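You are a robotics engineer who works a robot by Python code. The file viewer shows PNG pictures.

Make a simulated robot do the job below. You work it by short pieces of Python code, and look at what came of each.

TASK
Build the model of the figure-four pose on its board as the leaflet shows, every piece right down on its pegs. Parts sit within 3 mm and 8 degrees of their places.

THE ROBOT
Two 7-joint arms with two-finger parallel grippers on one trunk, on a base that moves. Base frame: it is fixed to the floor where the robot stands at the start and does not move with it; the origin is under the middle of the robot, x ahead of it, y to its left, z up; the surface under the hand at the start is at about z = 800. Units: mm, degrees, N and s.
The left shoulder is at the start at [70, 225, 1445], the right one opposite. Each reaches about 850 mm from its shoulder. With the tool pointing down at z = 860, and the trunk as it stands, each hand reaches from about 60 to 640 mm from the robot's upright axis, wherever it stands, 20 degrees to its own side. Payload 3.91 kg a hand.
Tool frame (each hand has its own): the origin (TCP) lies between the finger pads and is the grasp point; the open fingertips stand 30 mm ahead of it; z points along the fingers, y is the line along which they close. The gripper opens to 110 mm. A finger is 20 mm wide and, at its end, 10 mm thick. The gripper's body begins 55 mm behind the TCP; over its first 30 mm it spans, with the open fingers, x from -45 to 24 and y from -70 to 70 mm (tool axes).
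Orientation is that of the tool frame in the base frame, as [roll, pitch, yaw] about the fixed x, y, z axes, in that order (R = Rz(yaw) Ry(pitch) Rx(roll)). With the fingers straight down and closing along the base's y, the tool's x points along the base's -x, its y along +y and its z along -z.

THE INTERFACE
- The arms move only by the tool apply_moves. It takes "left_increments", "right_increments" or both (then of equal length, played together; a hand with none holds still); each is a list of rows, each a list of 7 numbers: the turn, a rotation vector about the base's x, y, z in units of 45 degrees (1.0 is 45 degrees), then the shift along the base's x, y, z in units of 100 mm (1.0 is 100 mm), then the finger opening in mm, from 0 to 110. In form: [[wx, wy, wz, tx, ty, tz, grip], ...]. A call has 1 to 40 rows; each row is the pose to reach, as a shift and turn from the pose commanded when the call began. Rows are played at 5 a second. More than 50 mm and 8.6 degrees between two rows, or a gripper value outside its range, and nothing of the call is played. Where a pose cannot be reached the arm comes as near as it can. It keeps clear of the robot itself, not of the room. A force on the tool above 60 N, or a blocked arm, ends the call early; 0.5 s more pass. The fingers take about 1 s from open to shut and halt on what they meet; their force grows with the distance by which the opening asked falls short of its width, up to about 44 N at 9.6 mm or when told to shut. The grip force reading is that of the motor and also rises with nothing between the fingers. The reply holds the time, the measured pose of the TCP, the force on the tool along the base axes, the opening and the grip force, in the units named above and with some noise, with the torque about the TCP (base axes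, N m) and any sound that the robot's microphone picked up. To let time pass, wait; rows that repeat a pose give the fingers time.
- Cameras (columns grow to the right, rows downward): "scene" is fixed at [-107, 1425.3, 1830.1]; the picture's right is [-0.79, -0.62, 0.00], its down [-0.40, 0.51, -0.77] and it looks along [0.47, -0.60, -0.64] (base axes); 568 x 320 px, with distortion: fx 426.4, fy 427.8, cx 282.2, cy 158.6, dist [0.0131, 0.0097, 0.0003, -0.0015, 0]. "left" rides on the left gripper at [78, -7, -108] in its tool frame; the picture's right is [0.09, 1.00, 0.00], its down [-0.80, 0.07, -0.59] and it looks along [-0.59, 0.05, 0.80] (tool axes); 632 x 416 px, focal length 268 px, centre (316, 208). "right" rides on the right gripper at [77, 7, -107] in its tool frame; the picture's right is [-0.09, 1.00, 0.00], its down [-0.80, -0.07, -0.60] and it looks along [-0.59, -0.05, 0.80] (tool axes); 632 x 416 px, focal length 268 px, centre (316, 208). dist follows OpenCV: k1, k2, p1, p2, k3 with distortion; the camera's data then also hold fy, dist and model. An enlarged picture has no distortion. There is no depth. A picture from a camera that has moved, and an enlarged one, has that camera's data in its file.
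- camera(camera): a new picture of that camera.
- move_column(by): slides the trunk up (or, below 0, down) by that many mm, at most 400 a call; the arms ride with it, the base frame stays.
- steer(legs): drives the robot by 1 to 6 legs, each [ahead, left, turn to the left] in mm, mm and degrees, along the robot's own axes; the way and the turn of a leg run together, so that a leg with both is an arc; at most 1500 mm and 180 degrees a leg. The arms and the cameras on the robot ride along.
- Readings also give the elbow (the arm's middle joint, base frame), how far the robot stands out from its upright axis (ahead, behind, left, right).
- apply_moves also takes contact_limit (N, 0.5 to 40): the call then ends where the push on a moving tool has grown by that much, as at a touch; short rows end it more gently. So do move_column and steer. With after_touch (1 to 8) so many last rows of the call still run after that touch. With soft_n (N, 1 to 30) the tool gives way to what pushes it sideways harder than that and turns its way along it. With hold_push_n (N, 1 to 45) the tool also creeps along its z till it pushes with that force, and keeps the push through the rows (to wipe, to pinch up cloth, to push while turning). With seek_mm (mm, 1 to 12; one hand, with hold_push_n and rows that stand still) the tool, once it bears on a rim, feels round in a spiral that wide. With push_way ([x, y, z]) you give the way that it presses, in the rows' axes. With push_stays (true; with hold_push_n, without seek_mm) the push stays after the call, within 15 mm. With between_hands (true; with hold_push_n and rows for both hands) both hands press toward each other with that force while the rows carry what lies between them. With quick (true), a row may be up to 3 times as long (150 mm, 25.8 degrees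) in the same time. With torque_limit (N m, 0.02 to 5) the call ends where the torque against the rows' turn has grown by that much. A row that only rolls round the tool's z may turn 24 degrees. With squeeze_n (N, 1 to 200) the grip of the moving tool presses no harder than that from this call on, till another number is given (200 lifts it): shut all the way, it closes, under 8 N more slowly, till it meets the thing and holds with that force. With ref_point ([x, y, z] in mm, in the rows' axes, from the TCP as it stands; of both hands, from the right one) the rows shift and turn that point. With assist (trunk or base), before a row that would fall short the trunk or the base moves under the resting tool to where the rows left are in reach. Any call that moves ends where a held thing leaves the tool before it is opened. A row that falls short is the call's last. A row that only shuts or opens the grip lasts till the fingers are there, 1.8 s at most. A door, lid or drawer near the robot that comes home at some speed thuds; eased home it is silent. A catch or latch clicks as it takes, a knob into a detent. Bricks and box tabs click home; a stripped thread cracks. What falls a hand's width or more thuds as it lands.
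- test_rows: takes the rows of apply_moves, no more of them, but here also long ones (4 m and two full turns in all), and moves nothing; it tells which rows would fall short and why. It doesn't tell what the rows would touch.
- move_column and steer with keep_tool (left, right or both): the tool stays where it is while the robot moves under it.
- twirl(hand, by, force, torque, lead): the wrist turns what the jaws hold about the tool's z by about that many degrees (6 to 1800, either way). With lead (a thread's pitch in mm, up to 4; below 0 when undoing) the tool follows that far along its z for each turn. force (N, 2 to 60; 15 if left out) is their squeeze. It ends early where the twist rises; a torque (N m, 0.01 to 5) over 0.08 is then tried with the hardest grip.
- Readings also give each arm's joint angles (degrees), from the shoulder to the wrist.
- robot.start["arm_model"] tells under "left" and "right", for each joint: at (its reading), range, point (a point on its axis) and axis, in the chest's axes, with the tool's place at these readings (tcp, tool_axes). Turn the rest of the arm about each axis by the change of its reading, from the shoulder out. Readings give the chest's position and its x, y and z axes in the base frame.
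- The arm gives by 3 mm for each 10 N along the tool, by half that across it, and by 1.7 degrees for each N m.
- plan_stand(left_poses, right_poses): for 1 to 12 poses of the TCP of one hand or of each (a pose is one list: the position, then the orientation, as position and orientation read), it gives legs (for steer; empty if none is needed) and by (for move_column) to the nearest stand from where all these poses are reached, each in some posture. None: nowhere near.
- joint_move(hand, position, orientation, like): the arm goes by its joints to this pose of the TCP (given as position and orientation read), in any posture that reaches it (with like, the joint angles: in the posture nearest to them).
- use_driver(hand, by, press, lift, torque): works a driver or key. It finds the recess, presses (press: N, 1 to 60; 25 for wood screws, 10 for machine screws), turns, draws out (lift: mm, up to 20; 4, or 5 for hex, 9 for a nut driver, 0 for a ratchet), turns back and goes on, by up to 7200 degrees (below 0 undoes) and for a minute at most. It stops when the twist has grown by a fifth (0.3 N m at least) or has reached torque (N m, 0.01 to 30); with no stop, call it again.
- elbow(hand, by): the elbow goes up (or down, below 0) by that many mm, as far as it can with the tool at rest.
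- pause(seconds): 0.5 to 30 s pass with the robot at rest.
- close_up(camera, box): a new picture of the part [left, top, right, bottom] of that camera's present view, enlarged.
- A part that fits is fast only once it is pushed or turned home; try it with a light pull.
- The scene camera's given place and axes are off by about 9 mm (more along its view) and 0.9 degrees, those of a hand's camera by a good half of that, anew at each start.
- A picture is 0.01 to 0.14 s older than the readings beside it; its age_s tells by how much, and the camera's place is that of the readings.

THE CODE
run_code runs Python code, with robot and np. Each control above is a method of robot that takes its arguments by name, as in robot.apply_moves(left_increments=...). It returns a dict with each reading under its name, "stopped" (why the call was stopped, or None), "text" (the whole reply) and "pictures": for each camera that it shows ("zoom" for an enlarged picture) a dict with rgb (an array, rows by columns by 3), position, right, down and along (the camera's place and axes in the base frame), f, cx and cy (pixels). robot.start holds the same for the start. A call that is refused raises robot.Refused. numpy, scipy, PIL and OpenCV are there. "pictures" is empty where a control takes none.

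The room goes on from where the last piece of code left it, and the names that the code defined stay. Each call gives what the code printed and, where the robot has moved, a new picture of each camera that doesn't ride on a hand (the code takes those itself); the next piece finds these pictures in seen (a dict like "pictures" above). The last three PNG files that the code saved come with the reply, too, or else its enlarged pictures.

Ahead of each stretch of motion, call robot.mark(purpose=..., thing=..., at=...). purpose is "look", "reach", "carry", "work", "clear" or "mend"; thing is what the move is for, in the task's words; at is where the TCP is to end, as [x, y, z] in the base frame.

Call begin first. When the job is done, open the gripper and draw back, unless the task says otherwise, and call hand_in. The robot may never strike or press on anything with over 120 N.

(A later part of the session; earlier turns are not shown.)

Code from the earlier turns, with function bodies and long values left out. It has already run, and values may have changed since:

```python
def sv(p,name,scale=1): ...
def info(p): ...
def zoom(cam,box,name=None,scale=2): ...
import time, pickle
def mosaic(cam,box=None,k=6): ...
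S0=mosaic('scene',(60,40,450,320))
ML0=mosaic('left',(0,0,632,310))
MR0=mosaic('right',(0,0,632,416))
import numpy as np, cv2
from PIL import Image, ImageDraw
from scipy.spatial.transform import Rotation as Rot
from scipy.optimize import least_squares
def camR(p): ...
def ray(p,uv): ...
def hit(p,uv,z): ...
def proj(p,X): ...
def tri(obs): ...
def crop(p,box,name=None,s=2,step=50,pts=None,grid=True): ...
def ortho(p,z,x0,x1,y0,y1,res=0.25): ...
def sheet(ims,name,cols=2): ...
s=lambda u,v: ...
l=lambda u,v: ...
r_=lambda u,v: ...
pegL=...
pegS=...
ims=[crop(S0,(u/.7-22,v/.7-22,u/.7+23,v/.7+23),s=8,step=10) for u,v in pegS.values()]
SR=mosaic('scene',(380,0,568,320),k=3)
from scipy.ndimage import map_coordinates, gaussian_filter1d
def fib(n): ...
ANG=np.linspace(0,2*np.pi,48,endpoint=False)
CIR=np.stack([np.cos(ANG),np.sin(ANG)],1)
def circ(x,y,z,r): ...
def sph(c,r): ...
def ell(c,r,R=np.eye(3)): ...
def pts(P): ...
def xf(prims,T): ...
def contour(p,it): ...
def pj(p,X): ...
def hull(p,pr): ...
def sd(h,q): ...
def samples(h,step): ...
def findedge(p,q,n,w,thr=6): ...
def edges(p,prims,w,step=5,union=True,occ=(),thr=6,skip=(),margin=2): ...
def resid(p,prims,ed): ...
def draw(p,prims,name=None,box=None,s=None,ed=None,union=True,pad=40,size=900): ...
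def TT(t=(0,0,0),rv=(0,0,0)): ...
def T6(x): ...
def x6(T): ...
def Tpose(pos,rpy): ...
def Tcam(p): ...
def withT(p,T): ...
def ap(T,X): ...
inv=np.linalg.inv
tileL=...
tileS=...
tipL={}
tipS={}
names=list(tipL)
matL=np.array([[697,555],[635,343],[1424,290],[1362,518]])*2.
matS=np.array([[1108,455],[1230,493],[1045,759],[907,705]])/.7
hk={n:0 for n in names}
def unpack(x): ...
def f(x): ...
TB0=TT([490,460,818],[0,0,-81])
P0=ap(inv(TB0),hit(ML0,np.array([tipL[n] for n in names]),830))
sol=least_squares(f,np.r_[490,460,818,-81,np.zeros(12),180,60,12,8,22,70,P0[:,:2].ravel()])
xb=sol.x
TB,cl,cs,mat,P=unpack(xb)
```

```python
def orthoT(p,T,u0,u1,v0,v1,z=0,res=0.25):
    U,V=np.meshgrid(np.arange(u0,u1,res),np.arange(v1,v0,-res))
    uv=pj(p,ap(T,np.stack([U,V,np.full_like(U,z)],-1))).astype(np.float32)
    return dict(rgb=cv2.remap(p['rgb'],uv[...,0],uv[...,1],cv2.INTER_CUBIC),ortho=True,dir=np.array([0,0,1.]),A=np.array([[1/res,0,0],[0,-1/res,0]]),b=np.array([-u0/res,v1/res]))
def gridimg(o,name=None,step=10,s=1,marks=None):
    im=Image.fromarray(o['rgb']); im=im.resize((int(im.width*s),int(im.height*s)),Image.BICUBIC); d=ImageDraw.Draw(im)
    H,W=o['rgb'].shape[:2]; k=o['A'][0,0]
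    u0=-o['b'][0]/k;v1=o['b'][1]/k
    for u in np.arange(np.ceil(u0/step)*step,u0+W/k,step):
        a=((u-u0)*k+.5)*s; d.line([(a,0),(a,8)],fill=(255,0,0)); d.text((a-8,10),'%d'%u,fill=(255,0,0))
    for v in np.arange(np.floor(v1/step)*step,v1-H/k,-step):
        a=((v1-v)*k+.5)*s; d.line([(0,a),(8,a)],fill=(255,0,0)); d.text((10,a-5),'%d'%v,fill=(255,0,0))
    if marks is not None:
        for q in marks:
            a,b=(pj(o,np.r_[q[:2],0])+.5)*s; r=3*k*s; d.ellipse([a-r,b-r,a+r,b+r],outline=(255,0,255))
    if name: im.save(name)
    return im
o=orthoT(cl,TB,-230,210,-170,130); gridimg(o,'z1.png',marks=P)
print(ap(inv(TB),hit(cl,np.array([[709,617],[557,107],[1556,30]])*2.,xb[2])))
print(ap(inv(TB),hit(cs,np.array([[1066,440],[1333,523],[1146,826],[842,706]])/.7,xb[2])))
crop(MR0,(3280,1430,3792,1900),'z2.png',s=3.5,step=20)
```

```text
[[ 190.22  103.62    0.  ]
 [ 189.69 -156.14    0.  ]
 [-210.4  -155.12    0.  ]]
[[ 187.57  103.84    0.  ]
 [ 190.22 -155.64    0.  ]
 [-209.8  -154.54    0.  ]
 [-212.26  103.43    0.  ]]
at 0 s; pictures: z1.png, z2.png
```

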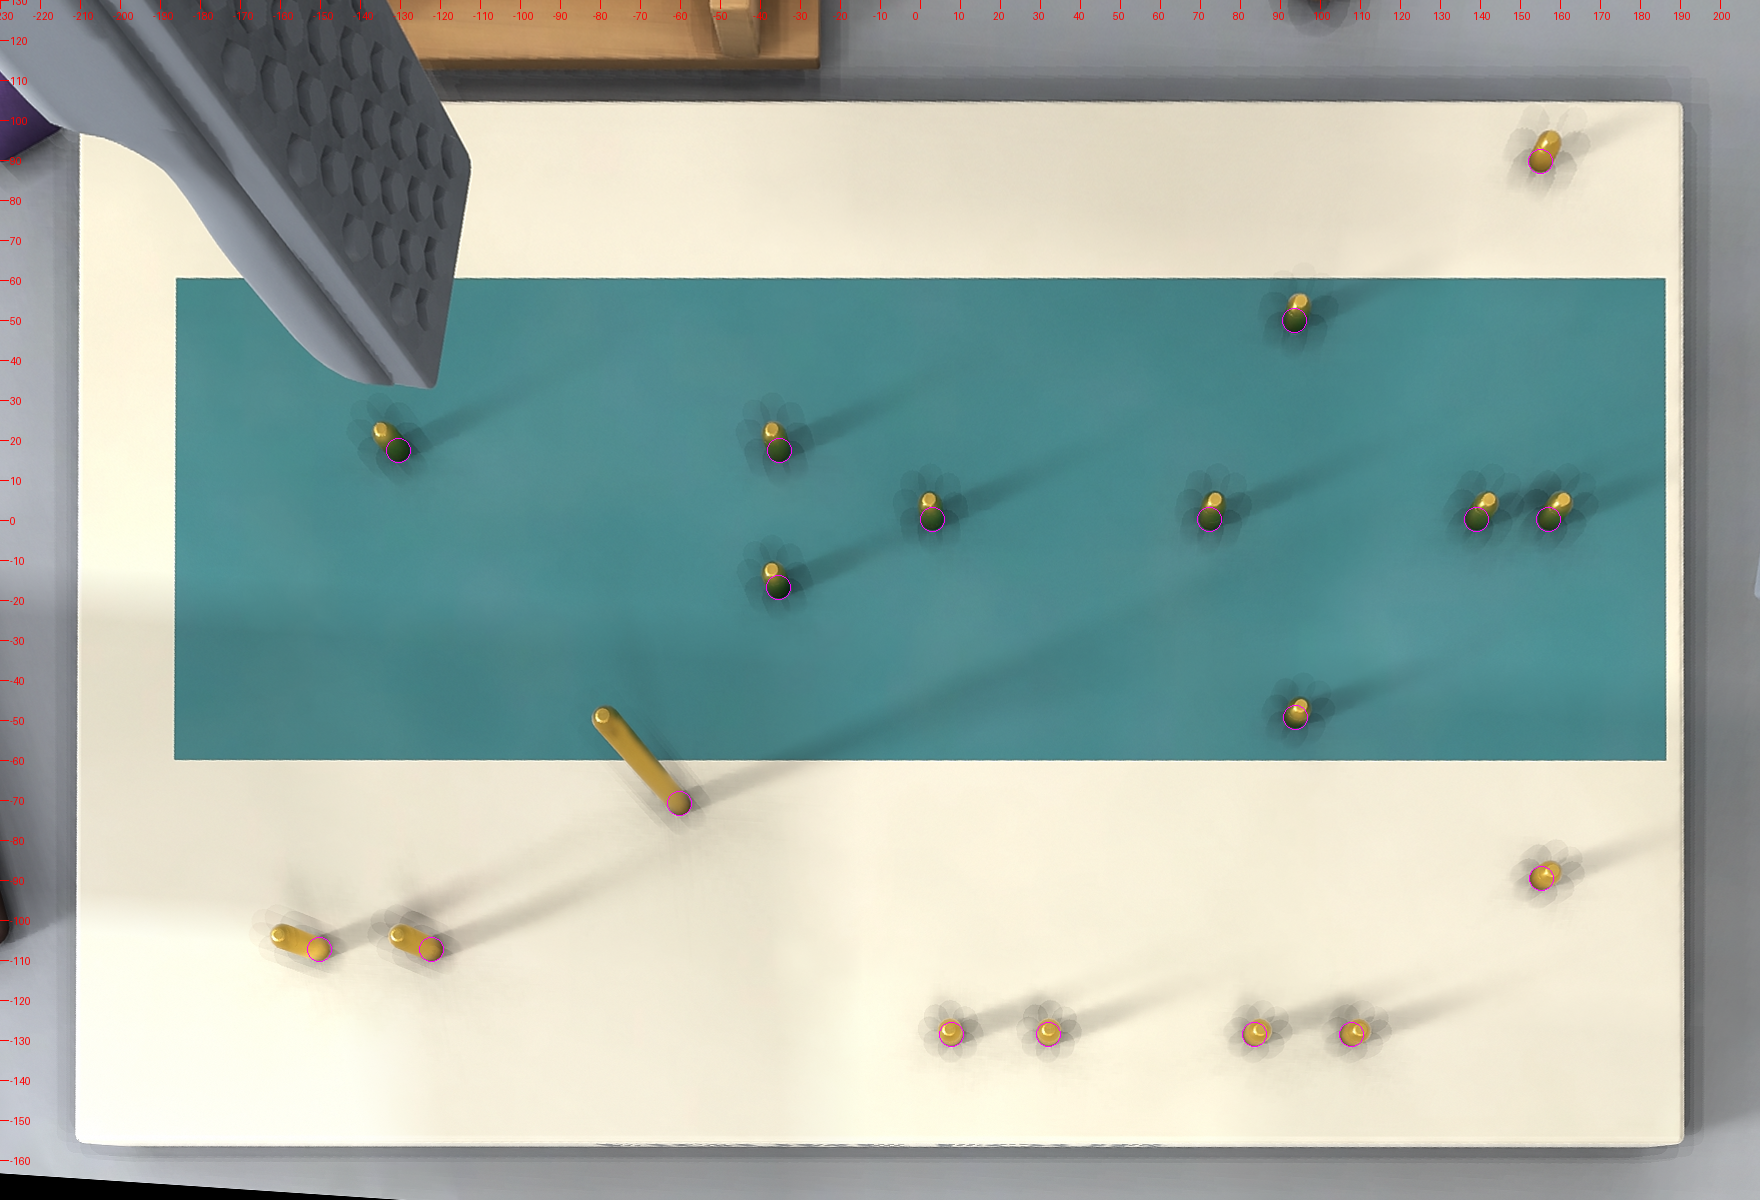

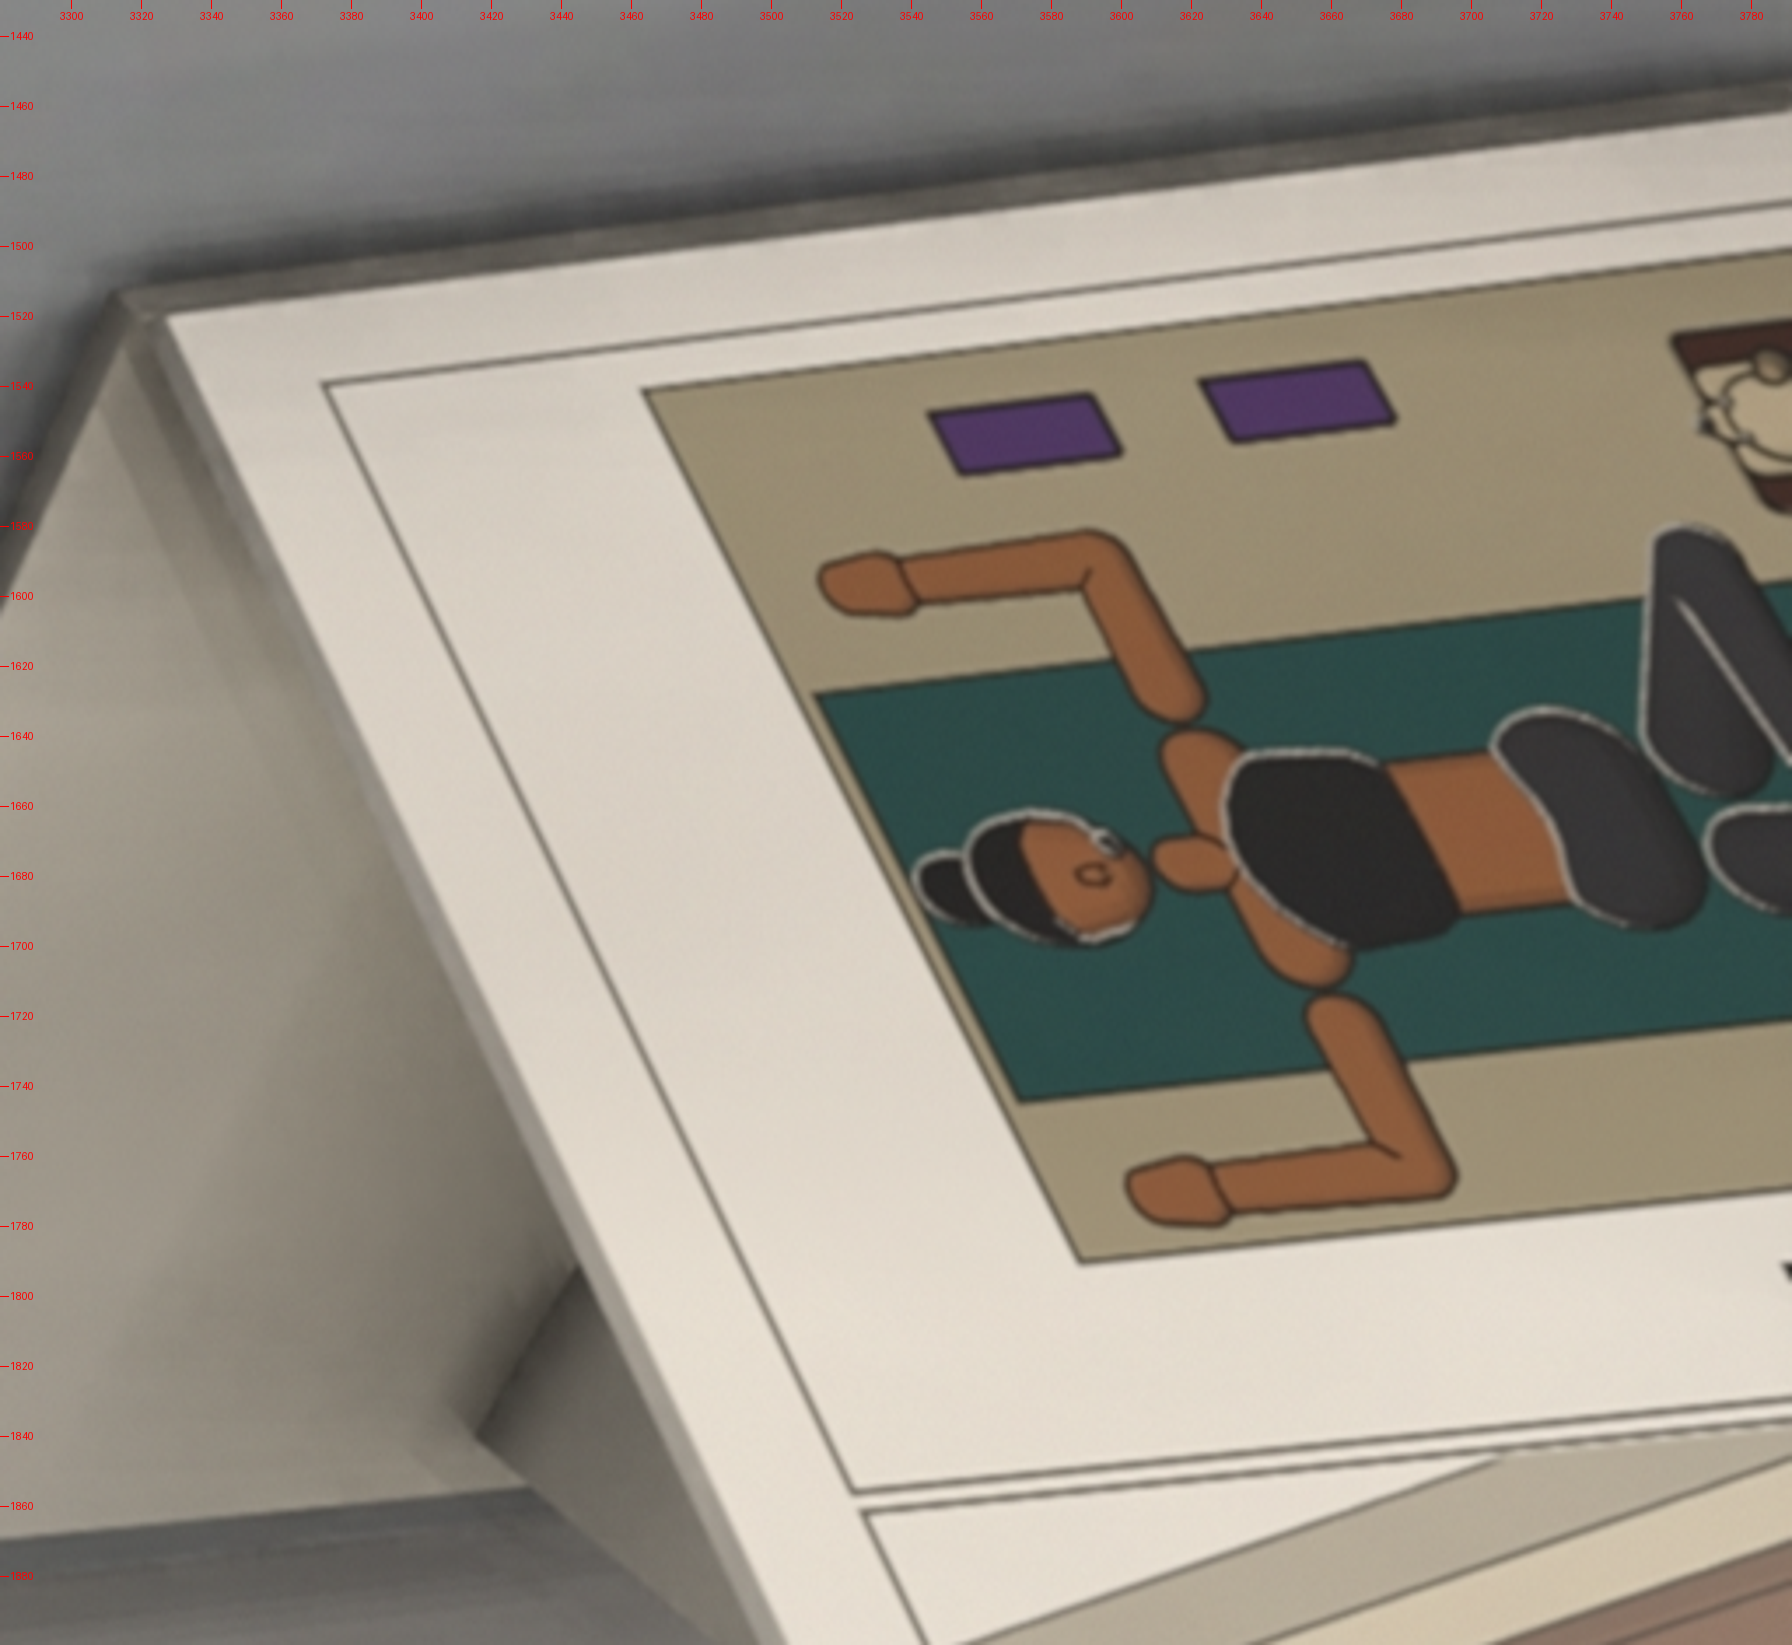

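```python
cv=lambda a,b:np.array([3280+a/3.5-.5,1430+b/3.5-.5])
ptsL=[((190.8,-156.3),cv(642,391)),((186.2,-59.8),cv(815,694)),((186.2,60.4),cv(1019,1102)),((190.8,104.8),cv(1081,1262)),((95.56,-128.5),cv(1026,434)),((19.9,-128.5),cv(1298,401))]
linL=[(-156.3,cv(1790,250)),(-59.8,cv(1640,598)),(-59.8,cv(1790,579)),(60.4,cv(1790,1018)),(104.8,cv(1790,1188))]
K=np.array([[MR0['f'],0,MR0['cx']],[0,MR0['f'],MR0['cy']],[0,0,1]])
def Hof(x):
    R=Rot.from_rotvec(x[:3]).as_matrix(); return K@np.c_[R[:,0],R[:,1],x[3:6]]
def hap(H,q):
    w=np.c_[np.atleast_2d(q),np.ones(len(np.atleast_2d(q)))]@H.T; return w[:,:2]/w[:,2:]
def f(x):
    Hi=inv(Hof(x)); return np.r_[np.concatenate([hap(Hi,q)[0]-a for a,q in ptsL]),[hap(Hi,q)[0,1]-v for v,q in linL]]
ok,rv,tv=cv2.solvePnP(np.array([[*a,0] for a,q in ptsL]),np.array([q for a,q in ptsL]),K,None,flags=cv2.SOLVEPNP_IPPE)
sol=least_squares(f,np.r_[rv.ravel(),tv.ravel()],x_scale=[.01]*3+[10]*3); print(sol.fun)
HL=Hof(sol.x)
def orthoH(p,H,u0,u1,v0,v1,res=.25):
    U,V=np.meshgrid(np.arange(u0,u1,res),np.arange(v1,v0,-res)); uv=hap(H,np.c_[U.ravel(),V.ravel()]).reshape(U.shape+(2,)).astype(np.float32)
    return dict(rgb=cv2.remap(p['rgb'],uv[...,0],uv[...,1],cv2.INTER_CUBIC),ortho=True,dir=np.array([0,0,1.]),A=np.array([[1/res,0,0],[0,-1/res,0]]),b=np.array([-u0/res,v1/res]))
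LF=orthoH(MR0,HL,-100,200,-165,115,.2); gridimg(LF,'z1.png',marks=P)
a=crop(S0,(320,1120,770,1400),s=2.2); b=crop(ML0,(3250,1280,3760,1790),s=1.9)
sheet([a,b],'z2.png')
```

```text
[ 0.29  0.75 -0.45 -0.61  0.08 -0.12  0.21  0.43 -0.22 -0.26  0.1  -0.23  0.99 -0.45 -0.85 -0.23  0.57]
at 0 s; pictures: z1.png, z2.png
```

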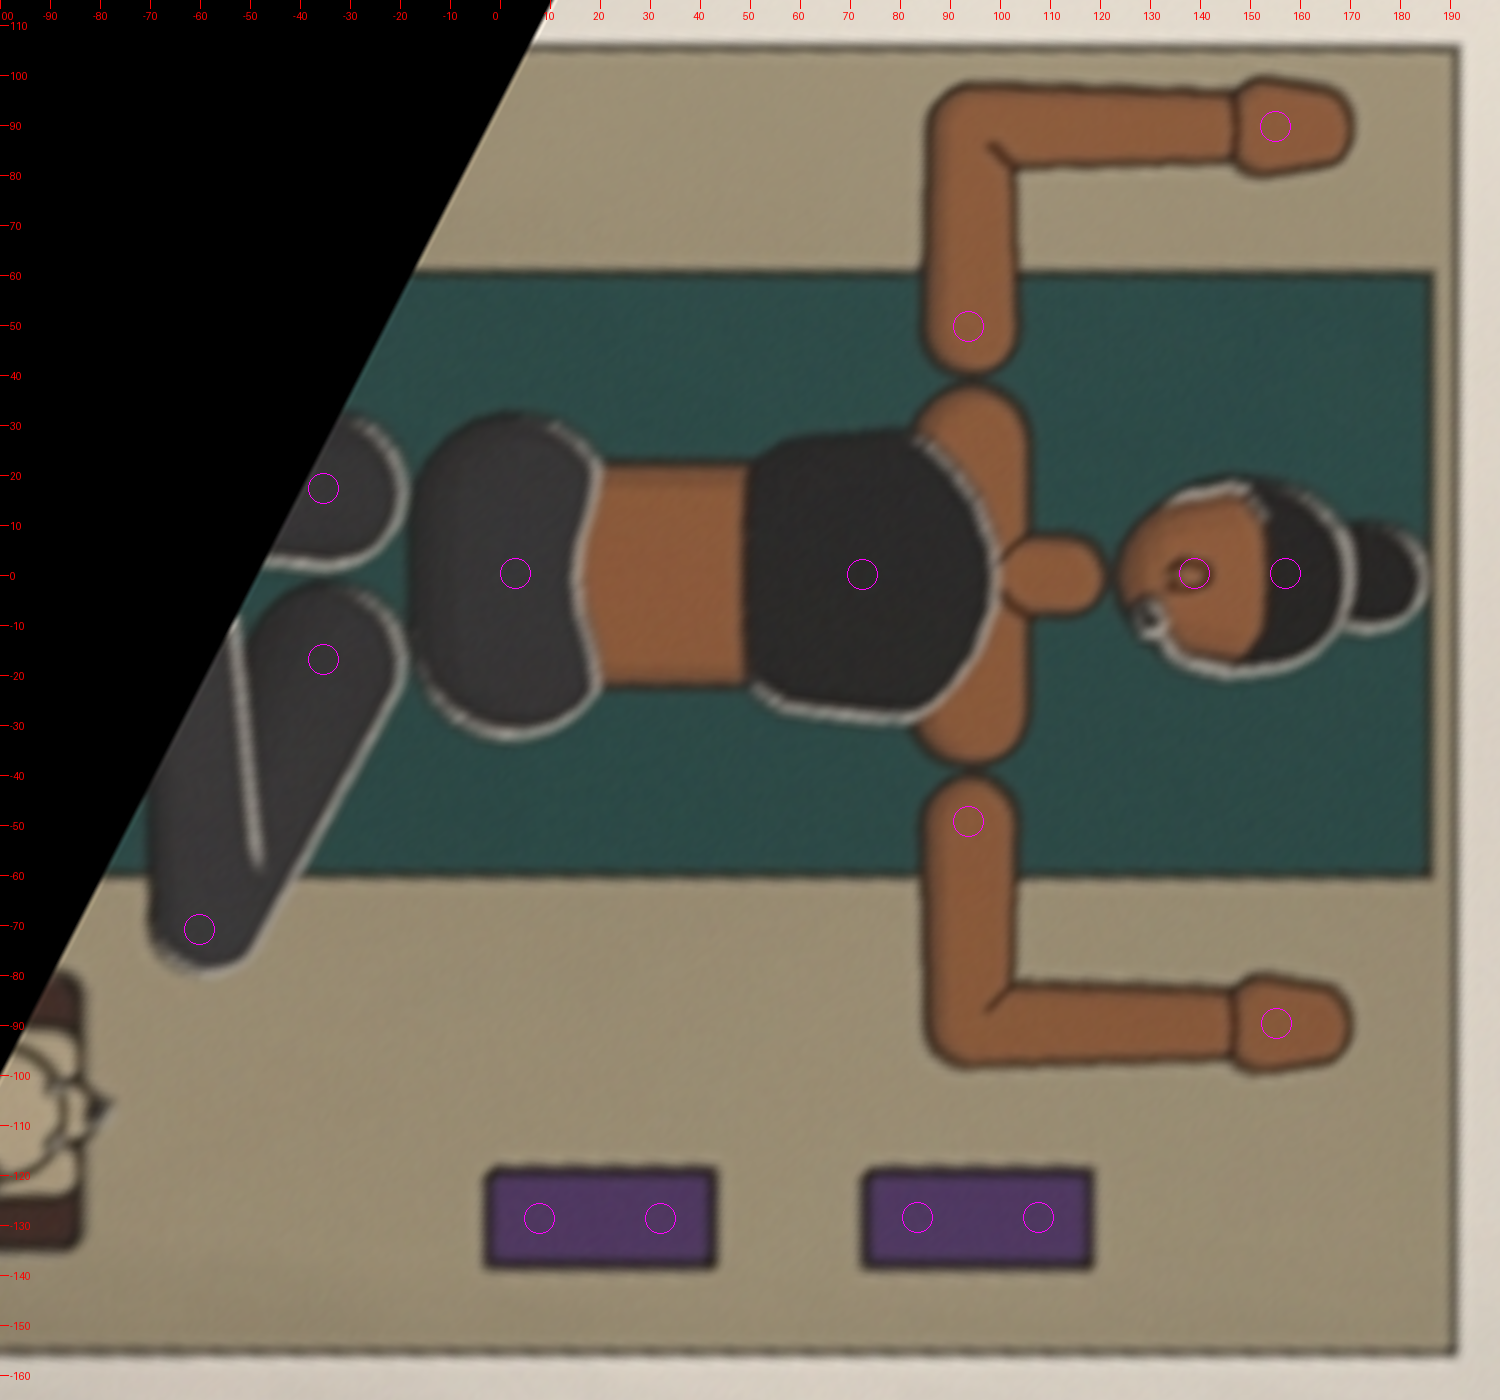

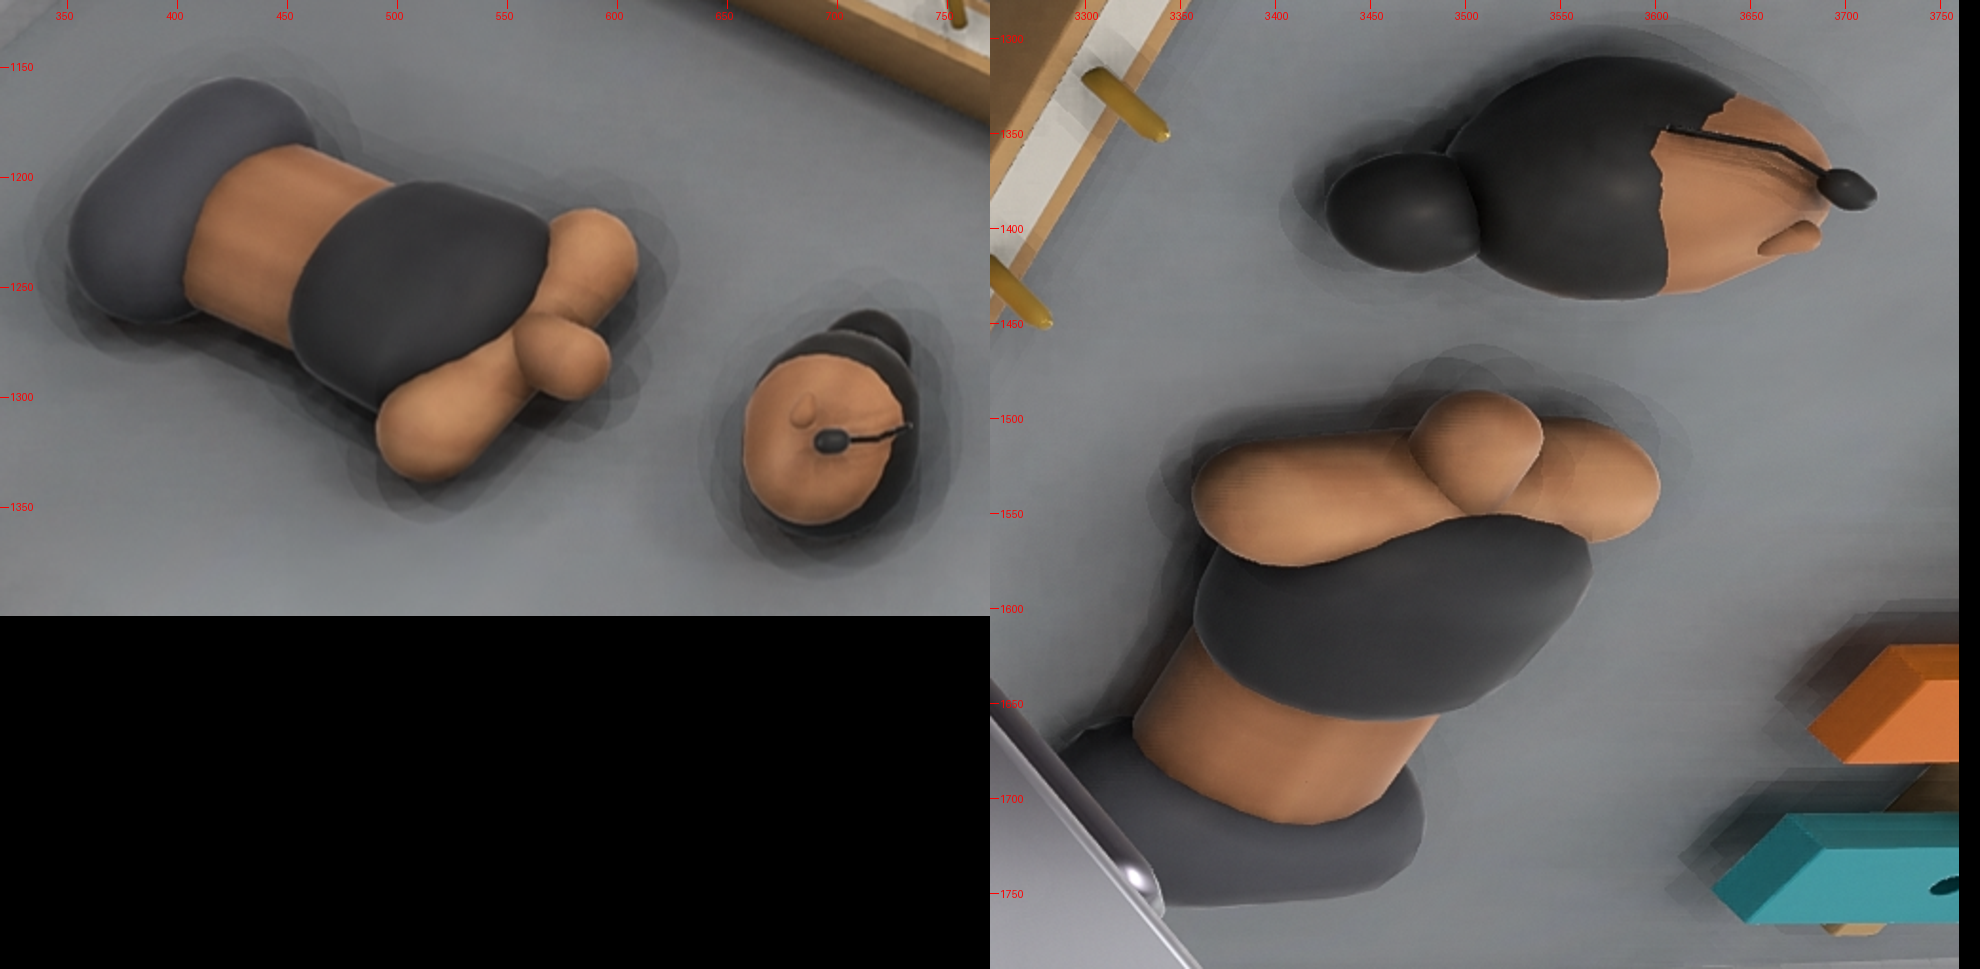

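```python
PB={n:q for n,q in zip(names,P)}
# table height from the board's lower corners in the scene picture
for top,bot in [((1146,826),(1143,848)),((842,706),(843,726))]:
    X=hit(cs,np.array(top)/.7,xb[2]); zs=np.arange(0,30,.25); e=[np.linalg.norm(pj(cs,X-[0,0,z])-np.array(bot)/.7) for z in zs]; print('thick',zs[np.argmin(e)])
sS=lambda a,b:np.array([320+a/2.2,1120+b/2.2]); sL=lambda a,b:np.array([3250+(a-990)/1.9,1280+b/1.9])
for n,a,b in [('shL',(432,428),(1262,505)),('shR',(588,258),(1600,482)),('neck',(572,362),(1484,440)),('bun',(870,352),(1400,212)),('headc',(832,432),(1635,180)),('mic',(831,441),(1848,189)),('nose',(802,416),(1805,236))]:
    print(n,*tri([(cs,sS(*a)),(cl,sL(*b))]))
print(hit(cs,sS(190,195),825))
for n,uv,z in [('blockA',(937,270),840),('blockB',(789,720),840),('armA_el',(1036,343),818),('armA_sh',(997,349),818),('armA_h',(1019,311),818),('armB_el',(917,462),818),('armB_sh',(891,484),818),('armB_h',(972,487),818),('lf1',(654,650),810),('lf2',(923,402),810),('edge1',(1010,1170),810),('edge2',(1625,97),810),('dogtail',(1410,166),828),('doghead',(1467,160),848),('st1',(1350,399),818),('st2',(1251,470),818),('st3',(1096,391),818),('blk',(983,858),820)]:
    print(n,hit(cs,np.array(uv)/.7,z))
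print('table leg foot',hit(withT(SR,Tcam(cs)),np.array([110,640])/1.2,0))
```

```text
thick 24.25
thick 22.25
shL [ 736.18 1030.43  781.34] [6.273957895592645, 6.2739578955926545]
shR [ 681.25 1006.65  844.3 ] [5.221772757948861, 5.221772757948544]
neck [ 689.99 1014.68  816.97] [0.5133713028355983, 0.5133713028354333]
bun [642.39 969.36 811.54] [0.06920791472607164, 0.06920791472607538]
headc [625.53 993.43 820.  ] [0.022267661752545027, 0.02226766175283932]
mic [ 610.53 1003.09  838.3 ] [0.12642246182160818, 0.12642246182158295]
nose [ 620.37 1002.69  838.94] [0.18632110479479166, 0.18632110479507974]
[ 791.39 1040.67  825.  ]
blockA [892.89 139.22 840.  ]
blockB [575.77 732.76 840.  ]
armA_el [747.65 162.23 818.  ]
armA_sh [772.63 195.2  818.  ]
armA_h [796.81 123.54 818.  ]
armB_el [719.35 393.28 818.  ]
armB_sh [717.55 433.95 818.  ]
armB_h [656.01 392.41 818.  ]
lf1 [738.86 719.04 810.  ]
lf2 [781.75 305.01 810.  ]
edge1 [230.04 919.67 810.  ]
edge2 [ 488.69 -763.75  810.  ]
dogtail [ 609.12 -396.91  828.  ]
doghead [ 549.07 -413.19  848.  ]
st1 [448.08  57.54 818.  ]
st2 [467.02 215.34 818.  ]
st3 [651.61 196.18 818.  ]
blk [386.68 737.42 820.  ]
table leg foot [ 527.71 -737.87    0.  ]
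at 0 s; pictures: none, as the robot has not moved
```

```python
open('mod.py','w').write('''
def m_torso(g):
    pel=[ell([g['pu'],s*g['pv'],g['pz']],[g['pa'],g['pb'],g['pc']]) for s in(1,-1)]
    wai=[ell([u,s*g['wv'],g['wz']],[g['wb'],g['wb'],g['wc']]) for s in(1,-1) for u in(15,60)]
    che=[ell([g['c1u'],s*g['c1v'],g['c1z']],[g['c1a'],g['c1b'],g['c1c']]) for s in(1,-1)]+[ell([g['c2u'],s*g['c2v'],g['c2z']],[g['c2a'],g['c2b'],g['c2c']]) for s in(1,-1)]
    sho=[sph([g['su'],s*g['sv'],g['sz']],g['sr']) for s in(1,-1)]
    nec=[sph([g['nu'],0,g['nz']],g['nr']),sph([100,0,g['nz']],g['nr'])]
    return [pel,wai,che,sho,nec]
G_torso=dict(pu=2.9,pv=14,pz=15,pa=20,pb=18,pc=15,wv=9,wz=14,wb=13,wc=13,c1u=60,c1v=10,c1z=16,c1a=16,c1b=16,c1c=16,c2u=78,c2v=10,c2z=17,c2a=19,c2b=18,c2c=17,su=94,sv=27,sz=11.5,sr=11.3,nu=112.5,nz=12,nr=8)
def m_head(g):
    return [[ell([g['fu'],0,g['fz']],[g['fa'],g['fb'],g['fc']])],[ell([g['hu'],0,g['hz']],[g['ha'],g['hb'],g['hc']])],[sph([g['bu'],0,g['bz']],g['br'])],[ell([g['mu'],g['mv'],g['mz']],[g['ma'],g['mb'],g['ma']])]]
G_head=dict(fu=145,fz=19,fa=22,fb=17.5,fc=19,hu=149,hz=17,ha=21,hb=19.5,hc=17,bu=174,bz=11,br=10.5,mu=130,mv=-8,mz=37,ma=3,mb=3.8)
def fitmodel(mf,G,views,poses,free=(),gs=3.,ws=(14,8,5,3),step=6,union=True,thr=6,verbose=True,skip=(),G0=None,extra=None,loss='cauchy'):
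    """views: dicts p, pose (key of poses or None), sig (px), occ.  poses: key->dict(T, sig (6; 0 = fixed), c centre)"""
    G=dict(G); G0=G0 or dict(G); keys=list(poses); free=list(free)
    idx={k:[i for i in range(6) if poses[k]['sig'][i]>0] for k in keys}
    def un(x):
        g=dict(G); g.update(zip(free,x[:len(free)])); j=len(free); Ts={None:np.eye(4)}; pr=[]
        for k in keys:
            d=np.zeros(6); d[idx[k]]=x[j:j+len(idx[k])]; j+=len(idx[k]); c=np.array(poses[k].get('c',(0,0,0)),float)
            Ts[k]=poses[k]['T']@TT(c)@T6(d)@TT(-c); pr.append(d[idx[k]]/np.array(poses[k]['sig'],float)[idx[k]])
        return g,Ts,np.concatenate(pr) if pr else np.zeros(0)
    x=np.r_[[G[k] for k in free],np.zeros(sum(len(v) for v in idx.values()))]
    def pv(v,g,Ts): return xf(mf(g),v.get('pre',np.eye(4))@Ts[v['pose']])
    for w in ws:
        g,Ts,_=un(x)
        for v in views: v['ed']=edges(v['p'],pv(v,g,Ts),max(2.5,w*v.get('w',1)),step=v.get('step',step),union=union,occ=v.get('occ',()),thr=v.get('thr',thr),skip=v.get('skip',skip))
        def f(x):
            g,Ts,pr=un(x); r=np.concatenate([(resid(v['p'],pv(v,g,Ts),v['ed'])-v.get('bias',0))/(v.get('sig',1)*max(1,w/5)) for v in views])
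            r=np.sign(r)*np.sqrt(np.log1p(r*r))
            return np.r_[r,[(g[k]-G0[k])/gs for k in free],pr,extra(g,Ts) if extra else []]
        def jac(x):
            f0=f(x); J=np.zeros((len(f0),len(x)))
            for i in range(len(x)):
                y=x.copy(); y[i]+=0.01; J[:,i]=(f(y)-f0)/0.01
            return J
        sol=least_squares(f,x,jac=jac,max_nfev=12); x=sol.x
    g,Ts,_=un(x)
    for v in views:
        v['prims']=pv(v,g,Ts); r=resid(v['p'],v['prims'],v['ed'])-v.get('bias',0)
        if verbose and len(r): print('  n',len(r),'med|r| %.2f'%np.median(np.abs(r)),'mean %.2f'%np.median(r),'>2px %.2f'%np.mean(np.abs(r)>2))
    if verbose:
        C=np.linalg.pinv(sol.jac.T@sol.jac); print('  sd',np.sqrt(np.diag(C))[len(free):])
    return g,Ts
def show(views,name,size=800,cols=None):
    sheet([draw(v['p'],v['prims'],ed=v['ed'],size=size) for v in views],name,cols or min(len(views),3))
def from2(a,A,b,B,z):
    """flat pose taking model points a,b to world points A,B"""
    a,b,A,B=[np.array(q,float)[:2] for q in(a,b,A,B)]
    th=np.degrees(np.arctan2(*(B-A)[::-1])-np.arctan2(*(b-a)[::-1])); T=TT((0,0,z),(0,0,(th+180)%360-180))
    T[:2,3]=(A+B)/2-T[:2,:2]@((a+b)/2); return T
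def yaw(T): return np.degrees(np.arctan2(T[1,0],T[0,0]))
def rg(g): return {k:round(float(v),2) for k,v in g.items()}
''')
exec(open('mod.py').read())
ZT=805.
Tt=from2((3,0),(791,1040.7),(112.5,0),(690,1014.7),ZT)
Th=from2((174,0),(642.4,969.4),(146,0),(625.5,993.4),ZT-3)
t=time.time()
V=[dict(p=cs,pose='a',sig=.5,w=.5,step=4),dict(p=cl,pose='a',sig=1),dict(p=LF,pose=None,sig=3,step=12,w=.8)]
G_torso,Ts=fitmodel(m_torso,G_torso,V,dict(a=dict(T=Tt,sig=[9,9,9,0,0,9],c=(50,0,15))),free=list(G_torso),gs=2)
Tt=Ts['a']; print(rg(G_torso),x6(Tt),time.time()-t); show(V,'z1.png',650)
V=[dict(p=cs,pose='a',sig=.5,w=.5,step=3),dict(p=cl,pose='a',sig=1),dict(p=LF,pose=None,sig=3,step=10,w=.8)]
G_head,Ts=fitmodel(m_head,G_head,V,dict(a=dict(T=Th,sig=[9,9,9,0,0,9],c=(148,0,15))),free=list(G_head),gs=2)
Th=Ts['a']; print(rg(G_head),x6(Th),time.time()-t); show(V,'z2.png',650)
```

```text
n 161 med|r| 0.18 mean 0.01 >2px 0.00
  n 131 med|r| 0.38 mean -0.02 >2px 0.00
  n 55 med|r| 0.46 mean -0.24 >2px 0.00
  sd [0.13 0.03 0.81 0.04]
{'pu': 1.62, 'pv': 12.04, 'pz': 14.72, 'pa': 19.55, 'pb': 19.42, 'pc': 19.15, 'wv': 9.39, 'wz': 13.78, 'wb': 12.48, 'wc': 14.38, 'c1u': 60.75, 'c1v': 9.84, 'c1z': 15.21, 'c1a': 16.14, 'c1b': 17.08, 'c1c': 16.37, 'c2u': 77.98, 'c2v': 10.08, 'c2z': 14.79, 'c2a': 19.58, 'c2b': 18.06, 'c2c': 17.98, 'su': 93.06, 'sv': 26.31, 'sz': 11.7, 'sr': 11.92, 'nu': 112.0, 'nz': 14.92, 'nr': 8.1} [ 799.49 1037.59  801.38   -0.     -0.   -168.17] 15.829036951065063
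  n 67 med|r| 0.34 mean -0.06 >2px 0.01
  n 75 med|r| 0.40 mean 0.15 >2px 0.09
  n 17 med|r| 1.32 mean 1.32 >2px 0.18
  sd [0.32 0.1  1.2  0.29]
{'fu': 145.0, 'fz': 19.0, 'fa': 22.0, 'fb': 17.5, 'fc': 19.0, 'hu': 146.32, 'hz': 17.42, 'ha': 23.32, 'hb': 18.79, 'hc': 21.16, 'bu': 173.66, 'bz': 10.12, 'br': 10.31, 'mu': 130.37, 'mv': -7.67, 'mz': 37.41, 'ma': 4.0, 'mb': 2.9} [ 539.09 1110.27  801.18    0.      0.    -53.32] 22.162853240966797
at 0 s; pictures: z1.png, z2.png
```

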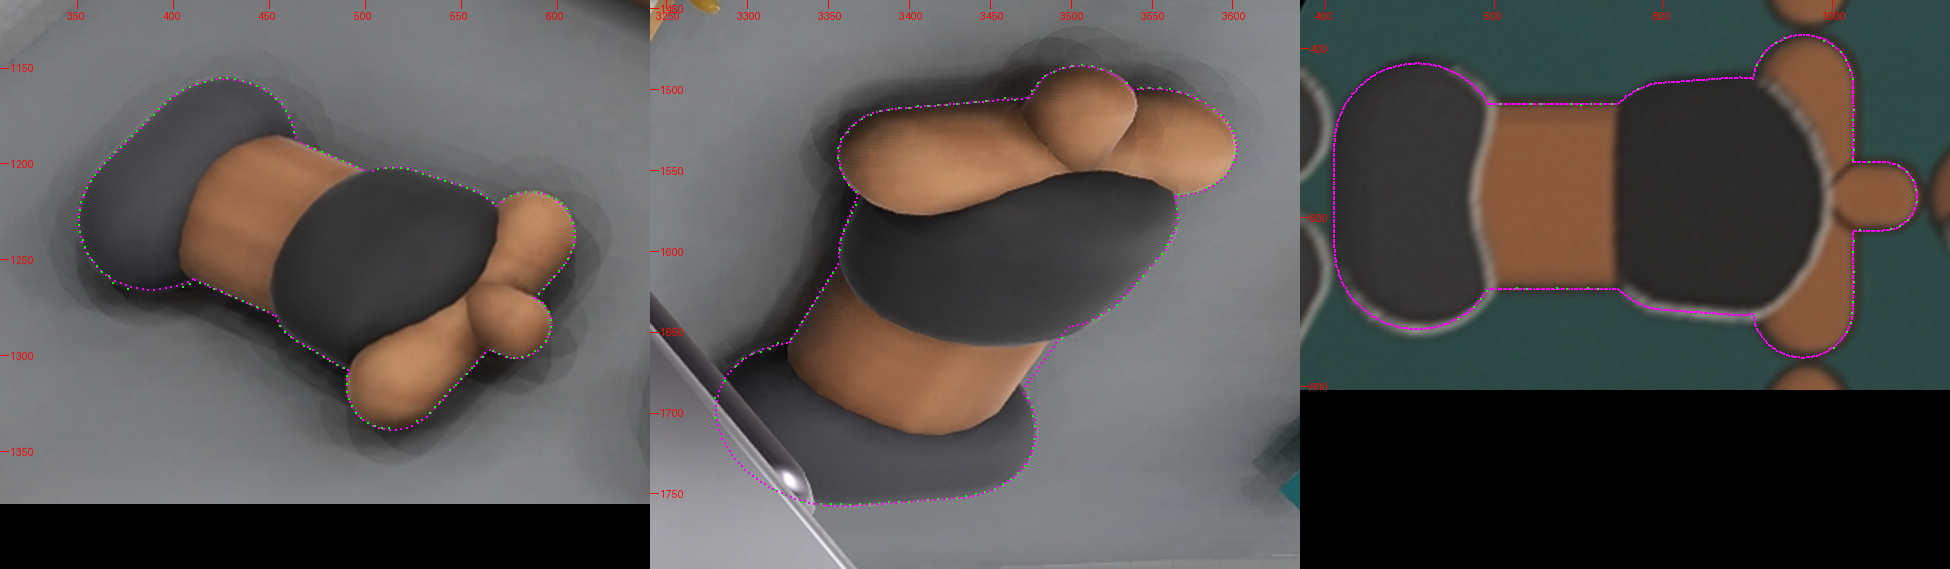

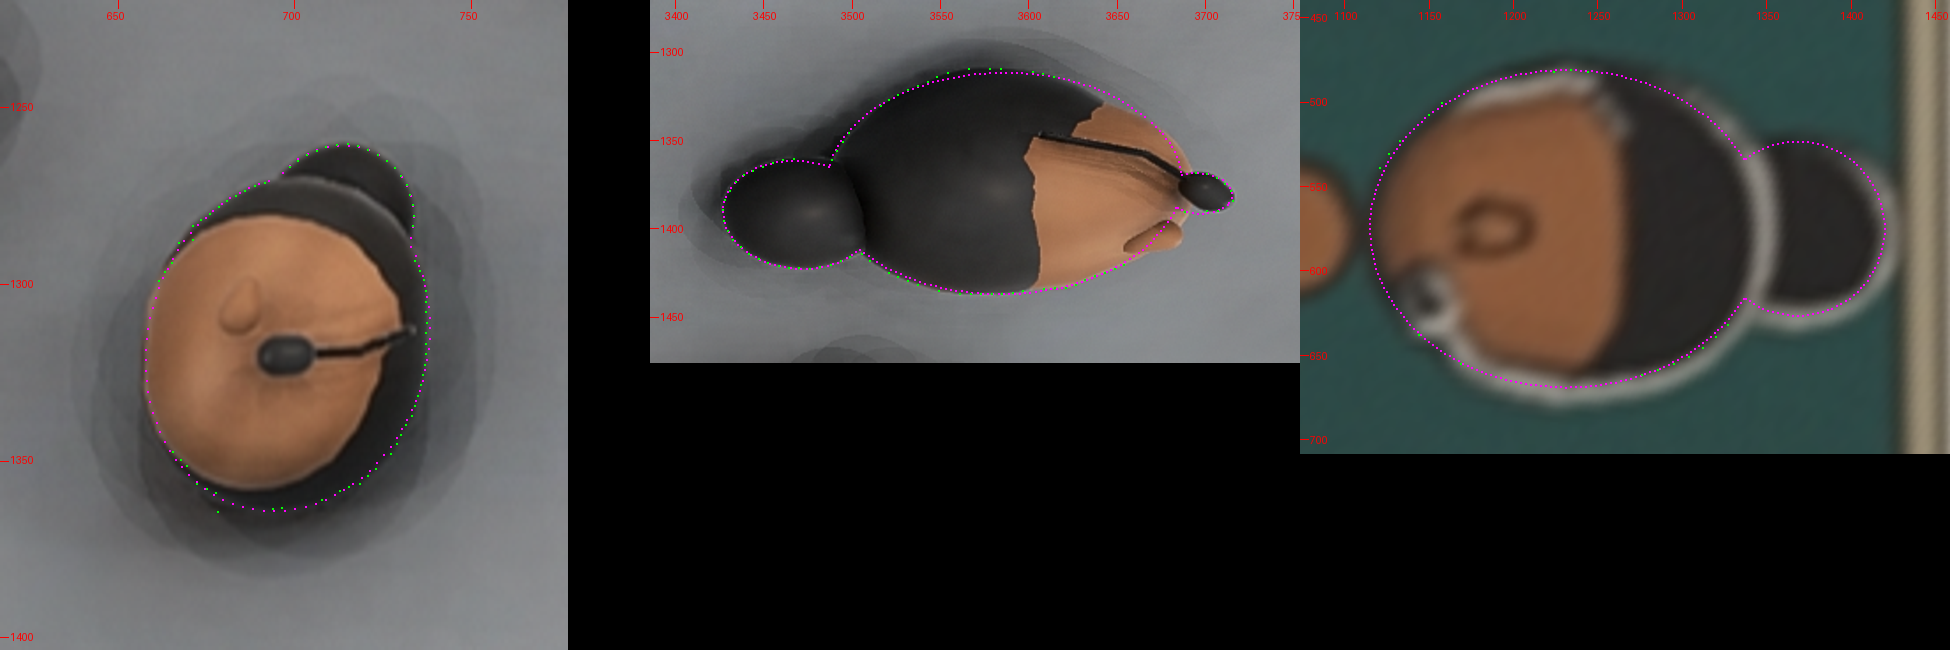

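```python
open('kin.py','w').write('''
AM=robot.start['arm_model']
def fk(hand,q,pts_=False):
    m=AM[hand]; T=np.eye(4); P=[]
    for i in range(7):
        p=np.array(m['point'][i]); a=np.array(m['axis'][i]); a=a/np.linalg.norm(a)
        P.append(ap(T,p)); R=Rot.from_rotvec(a*np.radians(q[i]-m['at'][i])).as_matrix(); S=np.eye(4); S[:3,:3]=R; S[:3,3]=p-R@p; T=T@S
    E=np.eye(4); u,_,vt=np.linalg.svd(np.array(m['tool_axes']).T); E[:3,:3]=u@vt; E[:3,3]=m['tcp']
    return (T@E,np.array(P)) if pts_ else T@E
def Tchest(x,y,h,dz): return TT((x,y,0),(0,0,h))@TT((4.3,-1,1450.5+dz))
def ik(hand,Tc,T,q0,w=0.02):
    rg_=np.array(AM[hand]['range']); Tl=inv(Tc)@T; q0=np.clip(np.array(q0,float),rg_[:,0]+1,rg_[:,1]-1); mid=rg_.mean(1); half=(rg_[:,1]-rg_[:,0])/2
    def f(q):
        e=x6(inv(Tl)@fk(hand,q)); return np.r_[e[:3],e[3:]*4,w*20*((q-mid)/half)**5,w*0.2*(q-q0)]
    s=least_squares(f,q0,bounds=(rg_[:,0],rg_[:,1]),max_nfev=60); q=s.x
    return q,np.linalg.norm(s.fun[:6]),np.minimum(q-rg_[:,0],rg_[:,1]-q).min(),ap(Tc,fk(hand,q,True)[1][3])
def down(pos,yw): return Tpose(pos,[180,0,yw])
E0=np.array([230.,920.]);EN=np.array([.9884,.1519]);ET=np.array([-.1519,.9884])
def ab(a,b): return E0+a*EN+b*ET
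''')
exec(open('kin.py').read())
qL=robot.start['left_joint angles']; qR=robot.start['right_joint angles']
print(x6(Tchest(.8,2.6,.1,0)@fk('left',qL)))
seedsL=[qL,[30,20,13,80,-14,90,-28],[10,70,0,80,-30,40,0]]
seedsR=[qR,[30,30,-13,80,-14,-70,28],[10,70,0,80,-30,-40,0]]
def rep(hand,st,T,lab):
    Tc=Tchest(*ab(st[0],st[1]),8.7,st[2])
    for s0 in (seedsL if hand=='left' else seedsR):
        q,e,m,el=ik(hand,Tc,T,s0); print(lab,np.round(q),'err %.1f margin %.0f'%(e,m),np.round(el))
stT=(-60,-80,-120); stM=(-150,-620,-120)
rep('left',stT,down([764,1030,836],-168),'torso pick')
rep('left',stM,down([496,427,860],-81),'torso place')
rep('right',stT,down([626,993,838],-53),'head pick')
rep('right',stM,down([513,316,862],-81),'head place')
rep('right',stT,down([626,993,838],127),'head pick flip')
rep('right',stM,down([513,316,862],99),'head place flip')
print(ab(*stT[:2]),ab(*stM[:2]))
```

```text
[ 397.31  416.36 1109.53   -0.24  179.69    0.18]
torso pick [-66. 147.  29. 101. -22.   7. 158.] err 182.8 margin 0 [ 433. 1251. 1415.]
torso pick [  66.    0. -147.    2.   84.  115.  -93.] err 177.5 margin 0 [ 484. 1093. 1188.]
torso pick [ 39.  -3. -12.  42. -29. -79.  43.] err 0.0 margin 20 [ 423. 1073. 1106.]
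torso place [-15.   3. -19. 112. -18. -96. 127.] err 0.0 margin 19 [ 150.  515. 1031.]
torso place [  61.   33.  -98.  105.  -73.  -29. -110.] err 0.0 margin 11 [ 416.  694. 1199.]
torso place [  63.   33.  -99.  106.  -72.  -28. -110.] err 0.0 margin 12 [ 418.  694. 1203.]
head pick [ 31. -14. -35.  52. -53. -81. -30.] err 0.0 margin 9 [ 433.  723. 1085.]
head pick [ 32. -14. -35.  51. -55. -80. -27.] err 0.0 margin 9 [ 438.  724. 1088.]
head pick [ 34. -13. -38.  48. -60. -77. -20.] err 0.0 margin 10 [ 448.  724. 1096.]
head place [ -8.  -2. -26. 103. -38. -99. -27.] err 0.0 margin 16 [ 254.   86. 1026.]
head place [ -8.  -1. -27. 103. -34. -99. -30.] err 0.0 margin 16 [ 254.   82. 1025.]
head place [ -8.  -1. -28. 104. -30. -98. -32.] err 0.0 margin 17 [ 255.   78. 1025.]
head pick flip [ 20. -17. -37.  61.  10. -87.  93.] err 0.0 margin 6 [ 382.  731. 1064.]
head pick flip [ 20. -17. -37.  61.   9. -87.  93.] err 0.0 margin 6 [ 383.  730. 1064.]
head pick flip [ 20. -17. -37.  61.  10. -87.  92.] err 0.0 margin 6 [ 382.  731. 1064.]
head place flip [ -2.   8. -47. 104.  30. -98. 108.] err 0.0 margin 17 [ 289.   45. 1025.]
head place flip [ -1.   8. -48. 104.  32. -98. 106.] err 0.0 margin 17 [ 291.   45. 1025.]
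head place flip [ -2.   8. -47. 104.  30. -98. 108.] err 0.0 margin 17 [ 289.   45. 1025.]
[182.85 831.81] [175.92 284.41]
at 0 s; pictures: none, as the robot has not moved
```

```python
st=robot.start
TL0=Tpose(st['left_position'],st['left_orientation']); TR0=Tpose(st['right_position'],st['right_orientation'])
XN={'left':inv(TL0)@Tcam(ML0),'right':inv(TR0)@Tcam(MR0)}
print(XN)
ims=[]
for h,p,w in(('left',ML0,109.7),('right',MR0,109.9)):
    pc=withT(p,XN[h])
    for sgn in(-1,1):
        Q=np.array([[x,sgn*w/2,z] for x in(-10,10) for z in np.arange(30,-50,-5)]+[[x,sgn*(w/2+10),30] for x in(-10,10)])
        uv=pj(pc,Q); c=pj(pc,np.array([0,sgn*w/2,12.]))
        ims.append(crop(p,(c[0]-225,c[1]-240,c[0]+225,c[1]+210),s=2,pts=uv))
sheet(ims,'z1.png',2)
```

```text
{'left': array([[   0.09,   -0.8 ,   -0.59,   75.6 ],
       [   1.  ,    0.07,    0.05,   -8.  ],
       [   0.  ,   -0.59,    0.8 , -110.1 ],
       [   0.  ,    0.  ,    0.  ,    1.  ]]), 'right': array([[  -0.09,   -0.8 ,   -0.59,   76.19],
       [   1.  ,   -0.07,   -0.05,    7.41],
       [  -0.  ,   -0.59,    0.8 , -106.38],
       [   0.  ,    0.  ,    0.  ,    1.  ]])}
at 0 s; pictures: z1.png
```

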